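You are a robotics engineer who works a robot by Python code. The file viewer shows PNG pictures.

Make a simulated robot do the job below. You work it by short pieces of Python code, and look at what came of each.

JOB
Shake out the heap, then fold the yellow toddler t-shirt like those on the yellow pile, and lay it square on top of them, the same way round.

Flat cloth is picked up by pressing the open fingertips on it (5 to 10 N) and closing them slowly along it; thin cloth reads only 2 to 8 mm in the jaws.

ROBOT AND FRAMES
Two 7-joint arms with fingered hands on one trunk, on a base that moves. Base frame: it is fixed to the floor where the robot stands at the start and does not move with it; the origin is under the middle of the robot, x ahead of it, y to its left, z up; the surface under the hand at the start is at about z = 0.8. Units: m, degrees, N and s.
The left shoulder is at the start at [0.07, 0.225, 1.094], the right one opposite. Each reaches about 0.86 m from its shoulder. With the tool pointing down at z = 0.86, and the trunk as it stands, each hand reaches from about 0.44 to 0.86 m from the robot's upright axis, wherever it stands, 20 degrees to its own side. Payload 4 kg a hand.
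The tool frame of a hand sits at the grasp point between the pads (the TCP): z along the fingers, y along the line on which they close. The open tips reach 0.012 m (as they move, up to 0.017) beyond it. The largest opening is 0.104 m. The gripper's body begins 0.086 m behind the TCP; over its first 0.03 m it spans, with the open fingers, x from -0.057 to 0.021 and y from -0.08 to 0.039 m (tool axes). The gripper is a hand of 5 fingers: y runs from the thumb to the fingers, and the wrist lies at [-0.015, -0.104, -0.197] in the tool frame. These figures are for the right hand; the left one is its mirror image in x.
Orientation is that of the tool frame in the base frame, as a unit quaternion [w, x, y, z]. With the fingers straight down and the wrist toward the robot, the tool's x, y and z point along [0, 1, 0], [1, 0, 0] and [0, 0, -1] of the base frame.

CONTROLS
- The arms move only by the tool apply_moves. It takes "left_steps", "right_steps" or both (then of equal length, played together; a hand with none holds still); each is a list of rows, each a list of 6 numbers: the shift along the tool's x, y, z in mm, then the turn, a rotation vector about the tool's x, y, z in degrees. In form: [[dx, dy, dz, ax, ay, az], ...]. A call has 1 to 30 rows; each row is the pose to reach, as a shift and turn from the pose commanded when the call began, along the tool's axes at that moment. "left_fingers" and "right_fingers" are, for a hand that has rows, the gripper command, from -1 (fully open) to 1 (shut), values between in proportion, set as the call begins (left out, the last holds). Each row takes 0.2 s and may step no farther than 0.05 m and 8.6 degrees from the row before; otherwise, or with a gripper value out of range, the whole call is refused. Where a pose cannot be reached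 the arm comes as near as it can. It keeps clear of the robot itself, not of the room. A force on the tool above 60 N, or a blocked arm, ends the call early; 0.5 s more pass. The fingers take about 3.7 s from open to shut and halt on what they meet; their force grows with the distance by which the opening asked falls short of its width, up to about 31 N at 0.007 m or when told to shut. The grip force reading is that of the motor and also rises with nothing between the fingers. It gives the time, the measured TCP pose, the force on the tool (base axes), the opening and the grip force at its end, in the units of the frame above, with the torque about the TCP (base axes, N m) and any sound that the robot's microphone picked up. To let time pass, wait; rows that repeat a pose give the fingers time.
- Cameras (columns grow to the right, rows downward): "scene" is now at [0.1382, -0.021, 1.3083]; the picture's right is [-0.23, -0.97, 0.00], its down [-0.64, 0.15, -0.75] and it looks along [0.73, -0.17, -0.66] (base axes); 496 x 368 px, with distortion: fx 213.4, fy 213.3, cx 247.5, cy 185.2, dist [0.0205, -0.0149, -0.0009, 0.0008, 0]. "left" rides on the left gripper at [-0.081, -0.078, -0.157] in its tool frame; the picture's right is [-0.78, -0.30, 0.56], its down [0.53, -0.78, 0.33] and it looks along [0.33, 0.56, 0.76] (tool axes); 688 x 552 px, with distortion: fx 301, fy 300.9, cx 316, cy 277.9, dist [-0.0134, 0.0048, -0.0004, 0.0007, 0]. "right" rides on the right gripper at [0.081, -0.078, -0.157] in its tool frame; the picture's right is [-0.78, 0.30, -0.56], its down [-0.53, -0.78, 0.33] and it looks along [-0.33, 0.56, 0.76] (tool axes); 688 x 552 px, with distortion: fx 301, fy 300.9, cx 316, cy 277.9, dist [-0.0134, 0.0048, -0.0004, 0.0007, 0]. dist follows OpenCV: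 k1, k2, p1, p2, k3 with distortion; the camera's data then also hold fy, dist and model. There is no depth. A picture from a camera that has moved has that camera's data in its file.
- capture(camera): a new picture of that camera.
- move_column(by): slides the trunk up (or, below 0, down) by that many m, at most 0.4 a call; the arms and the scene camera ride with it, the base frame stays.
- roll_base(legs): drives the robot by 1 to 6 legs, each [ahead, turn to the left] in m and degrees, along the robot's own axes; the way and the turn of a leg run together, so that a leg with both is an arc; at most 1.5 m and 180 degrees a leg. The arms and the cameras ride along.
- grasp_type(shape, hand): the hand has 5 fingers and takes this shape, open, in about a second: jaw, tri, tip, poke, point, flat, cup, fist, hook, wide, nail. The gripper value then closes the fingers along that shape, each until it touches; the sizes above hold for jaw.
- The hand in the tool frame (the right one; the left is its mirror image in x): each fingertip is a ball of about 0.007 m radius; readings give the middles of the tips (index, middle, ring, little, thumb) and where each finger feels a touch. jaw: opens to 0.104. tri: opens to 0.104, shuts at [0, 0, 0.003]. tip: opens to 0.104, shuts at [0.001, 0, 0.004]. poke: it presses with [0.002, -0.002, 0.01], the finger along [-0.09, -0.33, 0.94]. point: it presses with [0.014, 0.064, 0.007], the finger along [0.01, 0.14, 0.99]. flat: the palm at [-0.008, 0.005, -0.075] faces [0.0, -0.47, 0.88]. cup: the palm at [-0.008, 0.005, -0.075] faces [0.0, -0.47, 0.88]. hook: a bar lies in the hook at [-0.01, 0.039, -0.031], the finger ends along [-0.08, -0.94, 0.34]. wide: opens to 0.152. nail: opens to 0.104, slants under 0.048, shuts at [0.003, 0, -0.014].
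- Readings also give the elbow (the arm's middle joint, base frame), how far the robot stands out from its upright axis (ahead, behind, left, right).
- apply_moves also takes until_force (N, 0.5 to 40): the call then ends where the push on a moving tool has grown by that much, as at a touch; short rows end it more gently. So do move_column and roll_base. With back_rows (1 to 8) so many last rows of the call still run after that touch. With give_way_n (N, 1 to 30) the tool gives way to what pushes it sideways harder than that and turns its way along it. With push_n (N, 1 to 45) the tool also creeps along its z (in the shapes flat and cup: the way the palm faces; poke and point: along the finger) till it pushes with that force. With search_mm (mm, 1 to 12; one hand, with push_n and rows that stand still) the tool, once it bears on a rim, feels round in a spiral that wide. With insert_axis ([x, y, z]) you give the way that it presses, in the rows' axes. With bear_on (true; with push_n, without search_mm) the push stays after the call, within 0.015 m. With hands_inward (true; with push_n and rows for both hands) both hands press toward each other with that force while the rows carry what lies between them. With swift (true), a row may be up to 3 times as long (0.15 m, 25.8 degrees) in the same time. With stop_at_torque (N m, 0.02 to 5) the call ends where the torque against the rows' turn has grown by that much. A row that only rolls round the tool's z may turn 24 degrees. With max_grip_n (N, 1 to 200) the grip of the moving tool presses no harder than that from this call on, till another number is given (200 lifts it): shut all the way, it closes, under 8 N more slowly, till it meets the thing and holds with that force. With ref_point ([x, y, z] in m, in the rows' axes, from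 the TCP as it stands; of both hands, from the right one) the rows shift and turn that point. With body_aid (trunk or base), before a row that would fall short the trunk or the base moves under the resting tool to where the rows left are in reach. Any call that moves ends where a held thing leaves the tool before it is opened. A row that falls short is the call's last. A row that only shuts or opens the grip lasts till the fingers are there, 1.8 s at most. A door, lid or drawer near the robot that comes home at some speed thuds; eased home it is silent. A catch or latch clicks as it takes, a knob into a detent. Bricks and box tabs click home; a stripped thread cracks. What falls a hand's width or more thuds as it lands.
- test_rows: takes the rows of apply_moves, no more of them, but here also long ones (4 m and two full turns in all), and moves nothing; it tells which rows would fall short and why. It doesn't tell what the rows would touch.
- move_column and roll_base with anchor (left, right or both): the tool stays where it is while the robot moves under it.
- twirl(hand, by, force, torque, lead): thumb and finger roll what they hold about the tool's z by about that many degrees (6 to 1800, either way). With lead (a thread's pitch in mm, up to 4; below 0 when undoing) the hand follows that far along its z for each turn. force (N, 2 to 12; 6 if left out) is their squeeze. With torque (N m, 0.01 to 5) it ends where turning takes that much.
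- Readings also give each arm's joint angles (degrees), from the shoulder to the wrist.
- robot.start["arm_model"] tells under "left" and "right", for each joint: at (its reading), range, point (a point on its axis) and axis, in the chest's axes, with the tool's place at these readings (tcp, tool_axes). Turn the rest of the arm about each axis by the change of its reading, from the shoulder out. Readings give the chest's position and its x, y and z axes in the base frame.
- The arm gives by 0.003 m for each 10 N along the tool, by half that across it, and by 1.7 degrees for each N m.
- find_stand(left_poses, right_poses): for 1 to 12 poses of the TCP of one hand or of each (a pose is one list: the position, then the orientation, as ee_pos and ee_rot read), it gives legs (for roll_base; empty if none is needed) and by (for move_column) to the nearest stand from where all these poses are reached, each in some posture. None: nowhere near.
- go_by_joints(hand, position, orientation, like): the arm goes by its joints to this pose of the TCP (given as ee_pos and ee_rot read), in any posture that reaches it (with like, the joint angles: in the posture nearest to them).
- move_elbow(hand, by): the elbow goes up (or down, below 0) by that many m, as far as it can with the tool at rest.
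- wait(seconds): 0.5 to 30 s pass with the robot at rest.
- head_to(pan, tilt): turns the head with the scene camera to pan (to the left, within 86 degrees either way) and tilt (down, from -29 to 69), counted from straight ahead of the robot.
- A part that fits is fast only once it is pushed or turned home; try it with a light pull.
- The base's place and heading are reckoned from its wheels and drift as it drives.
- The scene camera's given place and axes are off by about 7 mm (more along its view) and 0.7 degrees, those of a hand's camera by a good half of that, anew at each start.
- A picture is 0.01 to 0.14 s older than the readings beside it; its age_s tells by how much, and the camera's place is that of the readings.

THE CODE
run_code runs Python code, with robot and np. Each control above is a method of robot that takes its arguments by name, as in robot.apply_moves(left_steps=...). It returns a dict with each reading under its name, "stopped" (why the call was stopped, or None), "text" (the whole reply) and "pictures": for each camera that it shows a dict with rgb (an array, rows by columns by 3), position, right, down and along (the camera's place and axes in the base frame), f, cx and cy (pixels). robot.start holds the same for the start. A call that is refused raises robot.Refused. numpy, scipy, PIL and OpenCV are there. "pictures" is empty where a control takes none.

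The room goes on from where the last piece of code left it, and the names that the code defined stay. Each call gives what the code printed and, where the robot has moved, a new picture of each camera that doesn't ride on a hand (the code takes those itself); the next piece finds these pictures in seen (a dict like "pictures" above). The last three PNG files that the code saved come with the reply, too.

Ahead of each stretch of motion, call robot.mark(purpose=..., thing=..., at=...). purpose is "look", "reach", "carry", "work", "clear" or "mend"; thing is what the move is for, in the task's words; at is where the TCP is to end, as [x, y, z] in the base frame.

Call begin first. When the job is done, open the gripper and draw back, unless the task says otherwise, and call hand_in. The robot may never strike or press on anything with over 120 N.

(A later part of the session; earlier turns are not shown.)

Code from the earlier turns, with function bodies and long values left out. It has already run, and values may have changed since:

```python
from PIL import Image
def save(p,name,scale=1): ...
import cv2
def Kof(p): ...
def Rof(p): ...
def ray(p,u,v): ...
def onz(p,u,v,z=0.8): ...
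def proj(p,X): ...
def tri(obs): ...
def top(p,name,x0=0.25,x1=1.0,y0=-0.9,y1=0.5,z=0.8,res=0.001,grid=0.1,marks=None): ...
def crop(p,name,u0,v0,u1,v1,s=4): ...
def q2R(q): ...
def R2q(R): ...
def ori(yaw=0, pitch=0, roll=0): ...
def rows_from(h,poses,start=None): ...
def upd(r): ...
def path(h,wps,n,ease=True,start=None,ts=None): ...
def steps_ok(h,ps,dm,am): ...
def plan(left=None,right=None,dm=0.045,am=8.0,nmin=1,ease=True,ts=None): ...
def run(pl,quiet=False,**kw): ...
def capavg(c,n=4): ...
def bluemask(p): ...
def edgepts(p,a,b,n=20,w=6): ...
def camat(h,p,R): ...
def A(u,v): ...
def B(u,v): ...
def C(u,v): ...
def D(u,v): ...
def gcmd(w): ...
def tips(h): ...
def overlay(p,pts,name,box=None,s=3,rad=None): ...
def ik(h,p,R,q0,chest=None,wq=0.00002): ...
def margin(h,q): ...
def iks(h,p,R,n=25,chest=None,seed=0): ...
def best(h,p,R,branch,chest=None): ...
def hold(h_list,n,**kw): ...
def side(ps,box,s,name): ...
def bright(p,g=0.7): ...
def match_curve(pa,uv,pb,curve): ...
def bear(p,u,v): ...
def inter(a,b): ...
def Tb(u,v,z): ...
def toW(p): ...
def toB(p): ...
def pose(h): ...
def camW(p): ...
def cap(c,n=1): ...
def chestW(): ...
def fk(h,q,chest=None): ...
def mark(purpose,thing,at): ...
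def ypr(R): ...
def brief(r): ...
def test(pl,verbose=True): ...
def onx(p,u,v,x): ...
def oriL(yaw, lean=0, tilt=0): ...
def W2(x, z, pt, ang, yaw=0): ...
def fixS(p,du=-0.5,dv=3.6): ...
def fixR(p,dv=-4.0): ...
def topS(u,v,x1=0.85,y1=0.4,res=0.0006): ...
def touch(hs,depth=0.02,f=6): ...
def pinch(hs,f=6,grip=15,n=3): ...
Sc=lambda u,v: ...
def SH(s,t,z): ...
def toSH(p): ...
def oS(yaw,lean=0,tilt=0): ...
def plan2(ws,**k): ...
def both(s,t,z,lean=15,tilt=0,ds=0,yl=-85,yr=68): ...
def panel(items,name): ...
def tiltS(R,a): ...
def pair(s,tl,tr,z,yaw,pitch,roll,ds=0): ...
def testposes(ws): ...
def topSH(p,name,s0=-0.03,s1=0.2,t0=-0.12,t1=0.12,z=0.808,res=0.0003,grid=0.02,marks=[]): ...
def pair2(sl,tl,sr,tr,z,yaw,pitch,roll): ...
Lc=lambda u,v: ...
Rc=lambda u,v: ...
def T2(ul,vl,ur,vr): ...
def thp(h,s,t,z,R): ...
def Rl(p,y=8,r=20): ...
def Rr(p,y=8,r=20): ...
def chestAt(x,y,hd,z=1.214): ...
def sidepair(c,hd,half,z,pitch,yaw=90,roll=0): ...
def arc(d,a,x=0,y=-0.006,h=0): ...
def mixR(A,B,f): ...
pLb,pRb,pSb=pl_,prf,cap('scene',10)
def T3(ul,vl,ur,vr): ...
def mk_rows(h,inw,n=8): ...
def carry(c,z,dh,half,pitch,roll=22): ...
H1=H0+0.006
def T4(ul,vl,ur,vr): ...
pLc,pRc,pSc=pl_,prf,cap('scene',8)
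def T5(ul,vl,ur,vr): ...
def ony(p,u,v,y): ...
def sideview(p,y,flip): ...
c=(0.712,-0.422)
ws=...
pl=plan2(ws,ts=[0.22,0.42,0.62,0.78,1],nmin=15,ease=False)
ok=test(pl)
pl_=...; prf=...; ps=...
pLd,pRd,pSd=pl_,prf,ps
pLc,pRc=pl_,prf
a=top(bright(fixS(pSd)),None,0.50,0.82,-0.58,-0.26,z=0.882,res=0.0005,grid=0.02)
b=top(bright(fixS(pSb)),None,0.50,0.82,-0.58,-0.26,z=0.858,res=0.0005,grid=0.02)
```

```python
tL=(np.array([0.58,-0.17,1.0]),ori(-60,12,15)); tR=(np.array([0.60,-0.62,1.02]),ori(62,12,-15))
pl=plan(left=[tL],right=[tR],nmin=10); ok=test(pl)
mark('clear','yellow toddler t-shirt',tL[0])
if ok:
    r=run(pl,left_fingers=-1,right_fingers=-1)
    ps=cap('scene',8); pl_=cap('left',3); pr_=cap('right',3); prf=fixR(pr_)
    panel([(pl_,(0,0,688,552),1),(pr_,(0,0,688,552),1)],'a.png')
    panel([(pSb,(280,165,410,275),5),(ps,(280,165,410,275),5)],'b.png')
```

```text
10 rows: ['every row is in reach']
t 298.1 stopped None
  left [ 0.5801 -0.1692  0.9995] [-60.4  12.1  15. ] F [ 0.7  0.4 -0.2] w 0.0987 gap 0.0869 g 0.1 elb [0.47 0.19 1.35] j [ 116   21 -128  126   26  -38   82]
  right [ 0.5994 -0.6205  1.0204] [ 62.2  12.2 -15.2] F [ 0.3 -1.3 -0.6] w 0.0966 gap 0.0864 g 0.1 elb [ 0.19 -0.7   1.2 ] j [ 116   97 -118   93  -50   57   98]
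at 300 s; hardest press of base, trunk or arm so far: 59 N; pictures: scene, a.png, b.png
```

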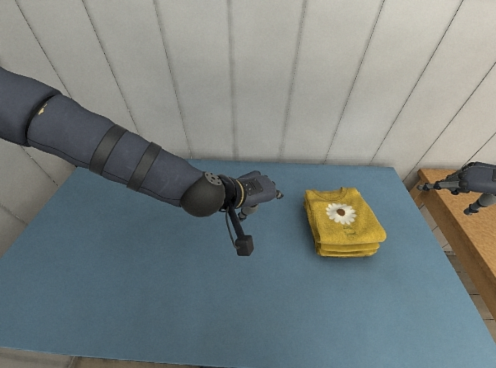

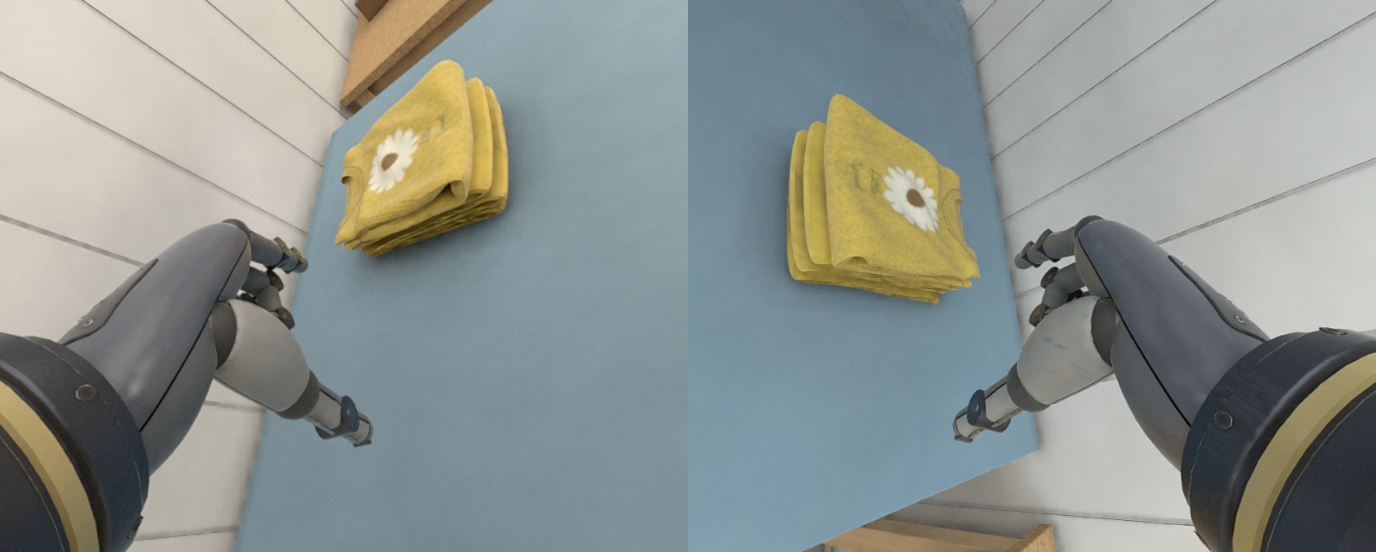

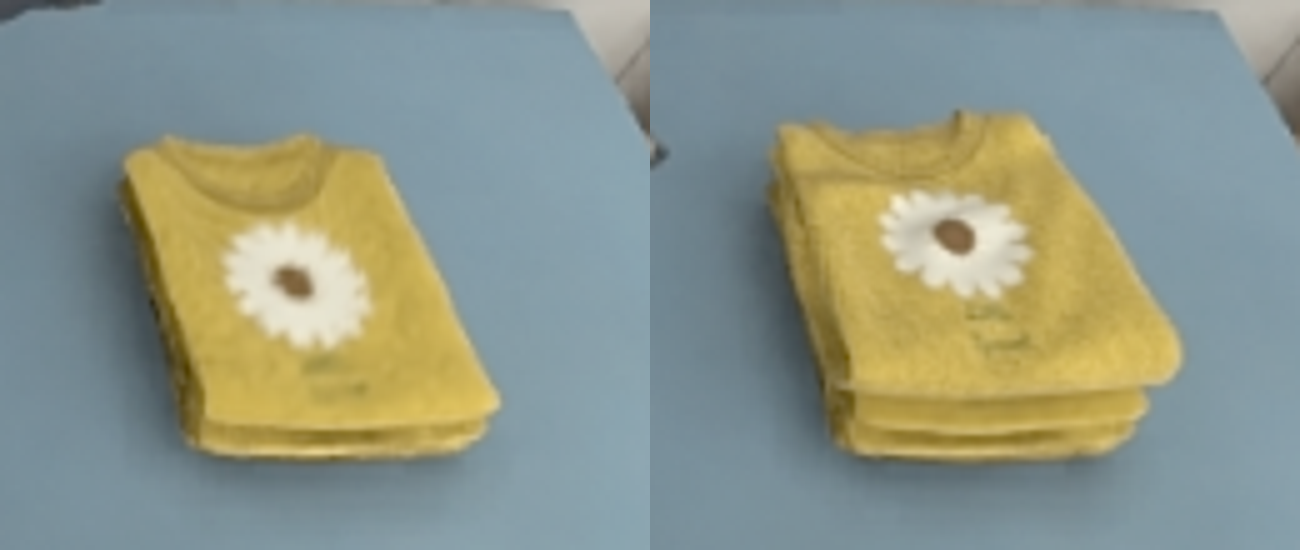

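Request:
hand_in()

```text
Handed in.
```

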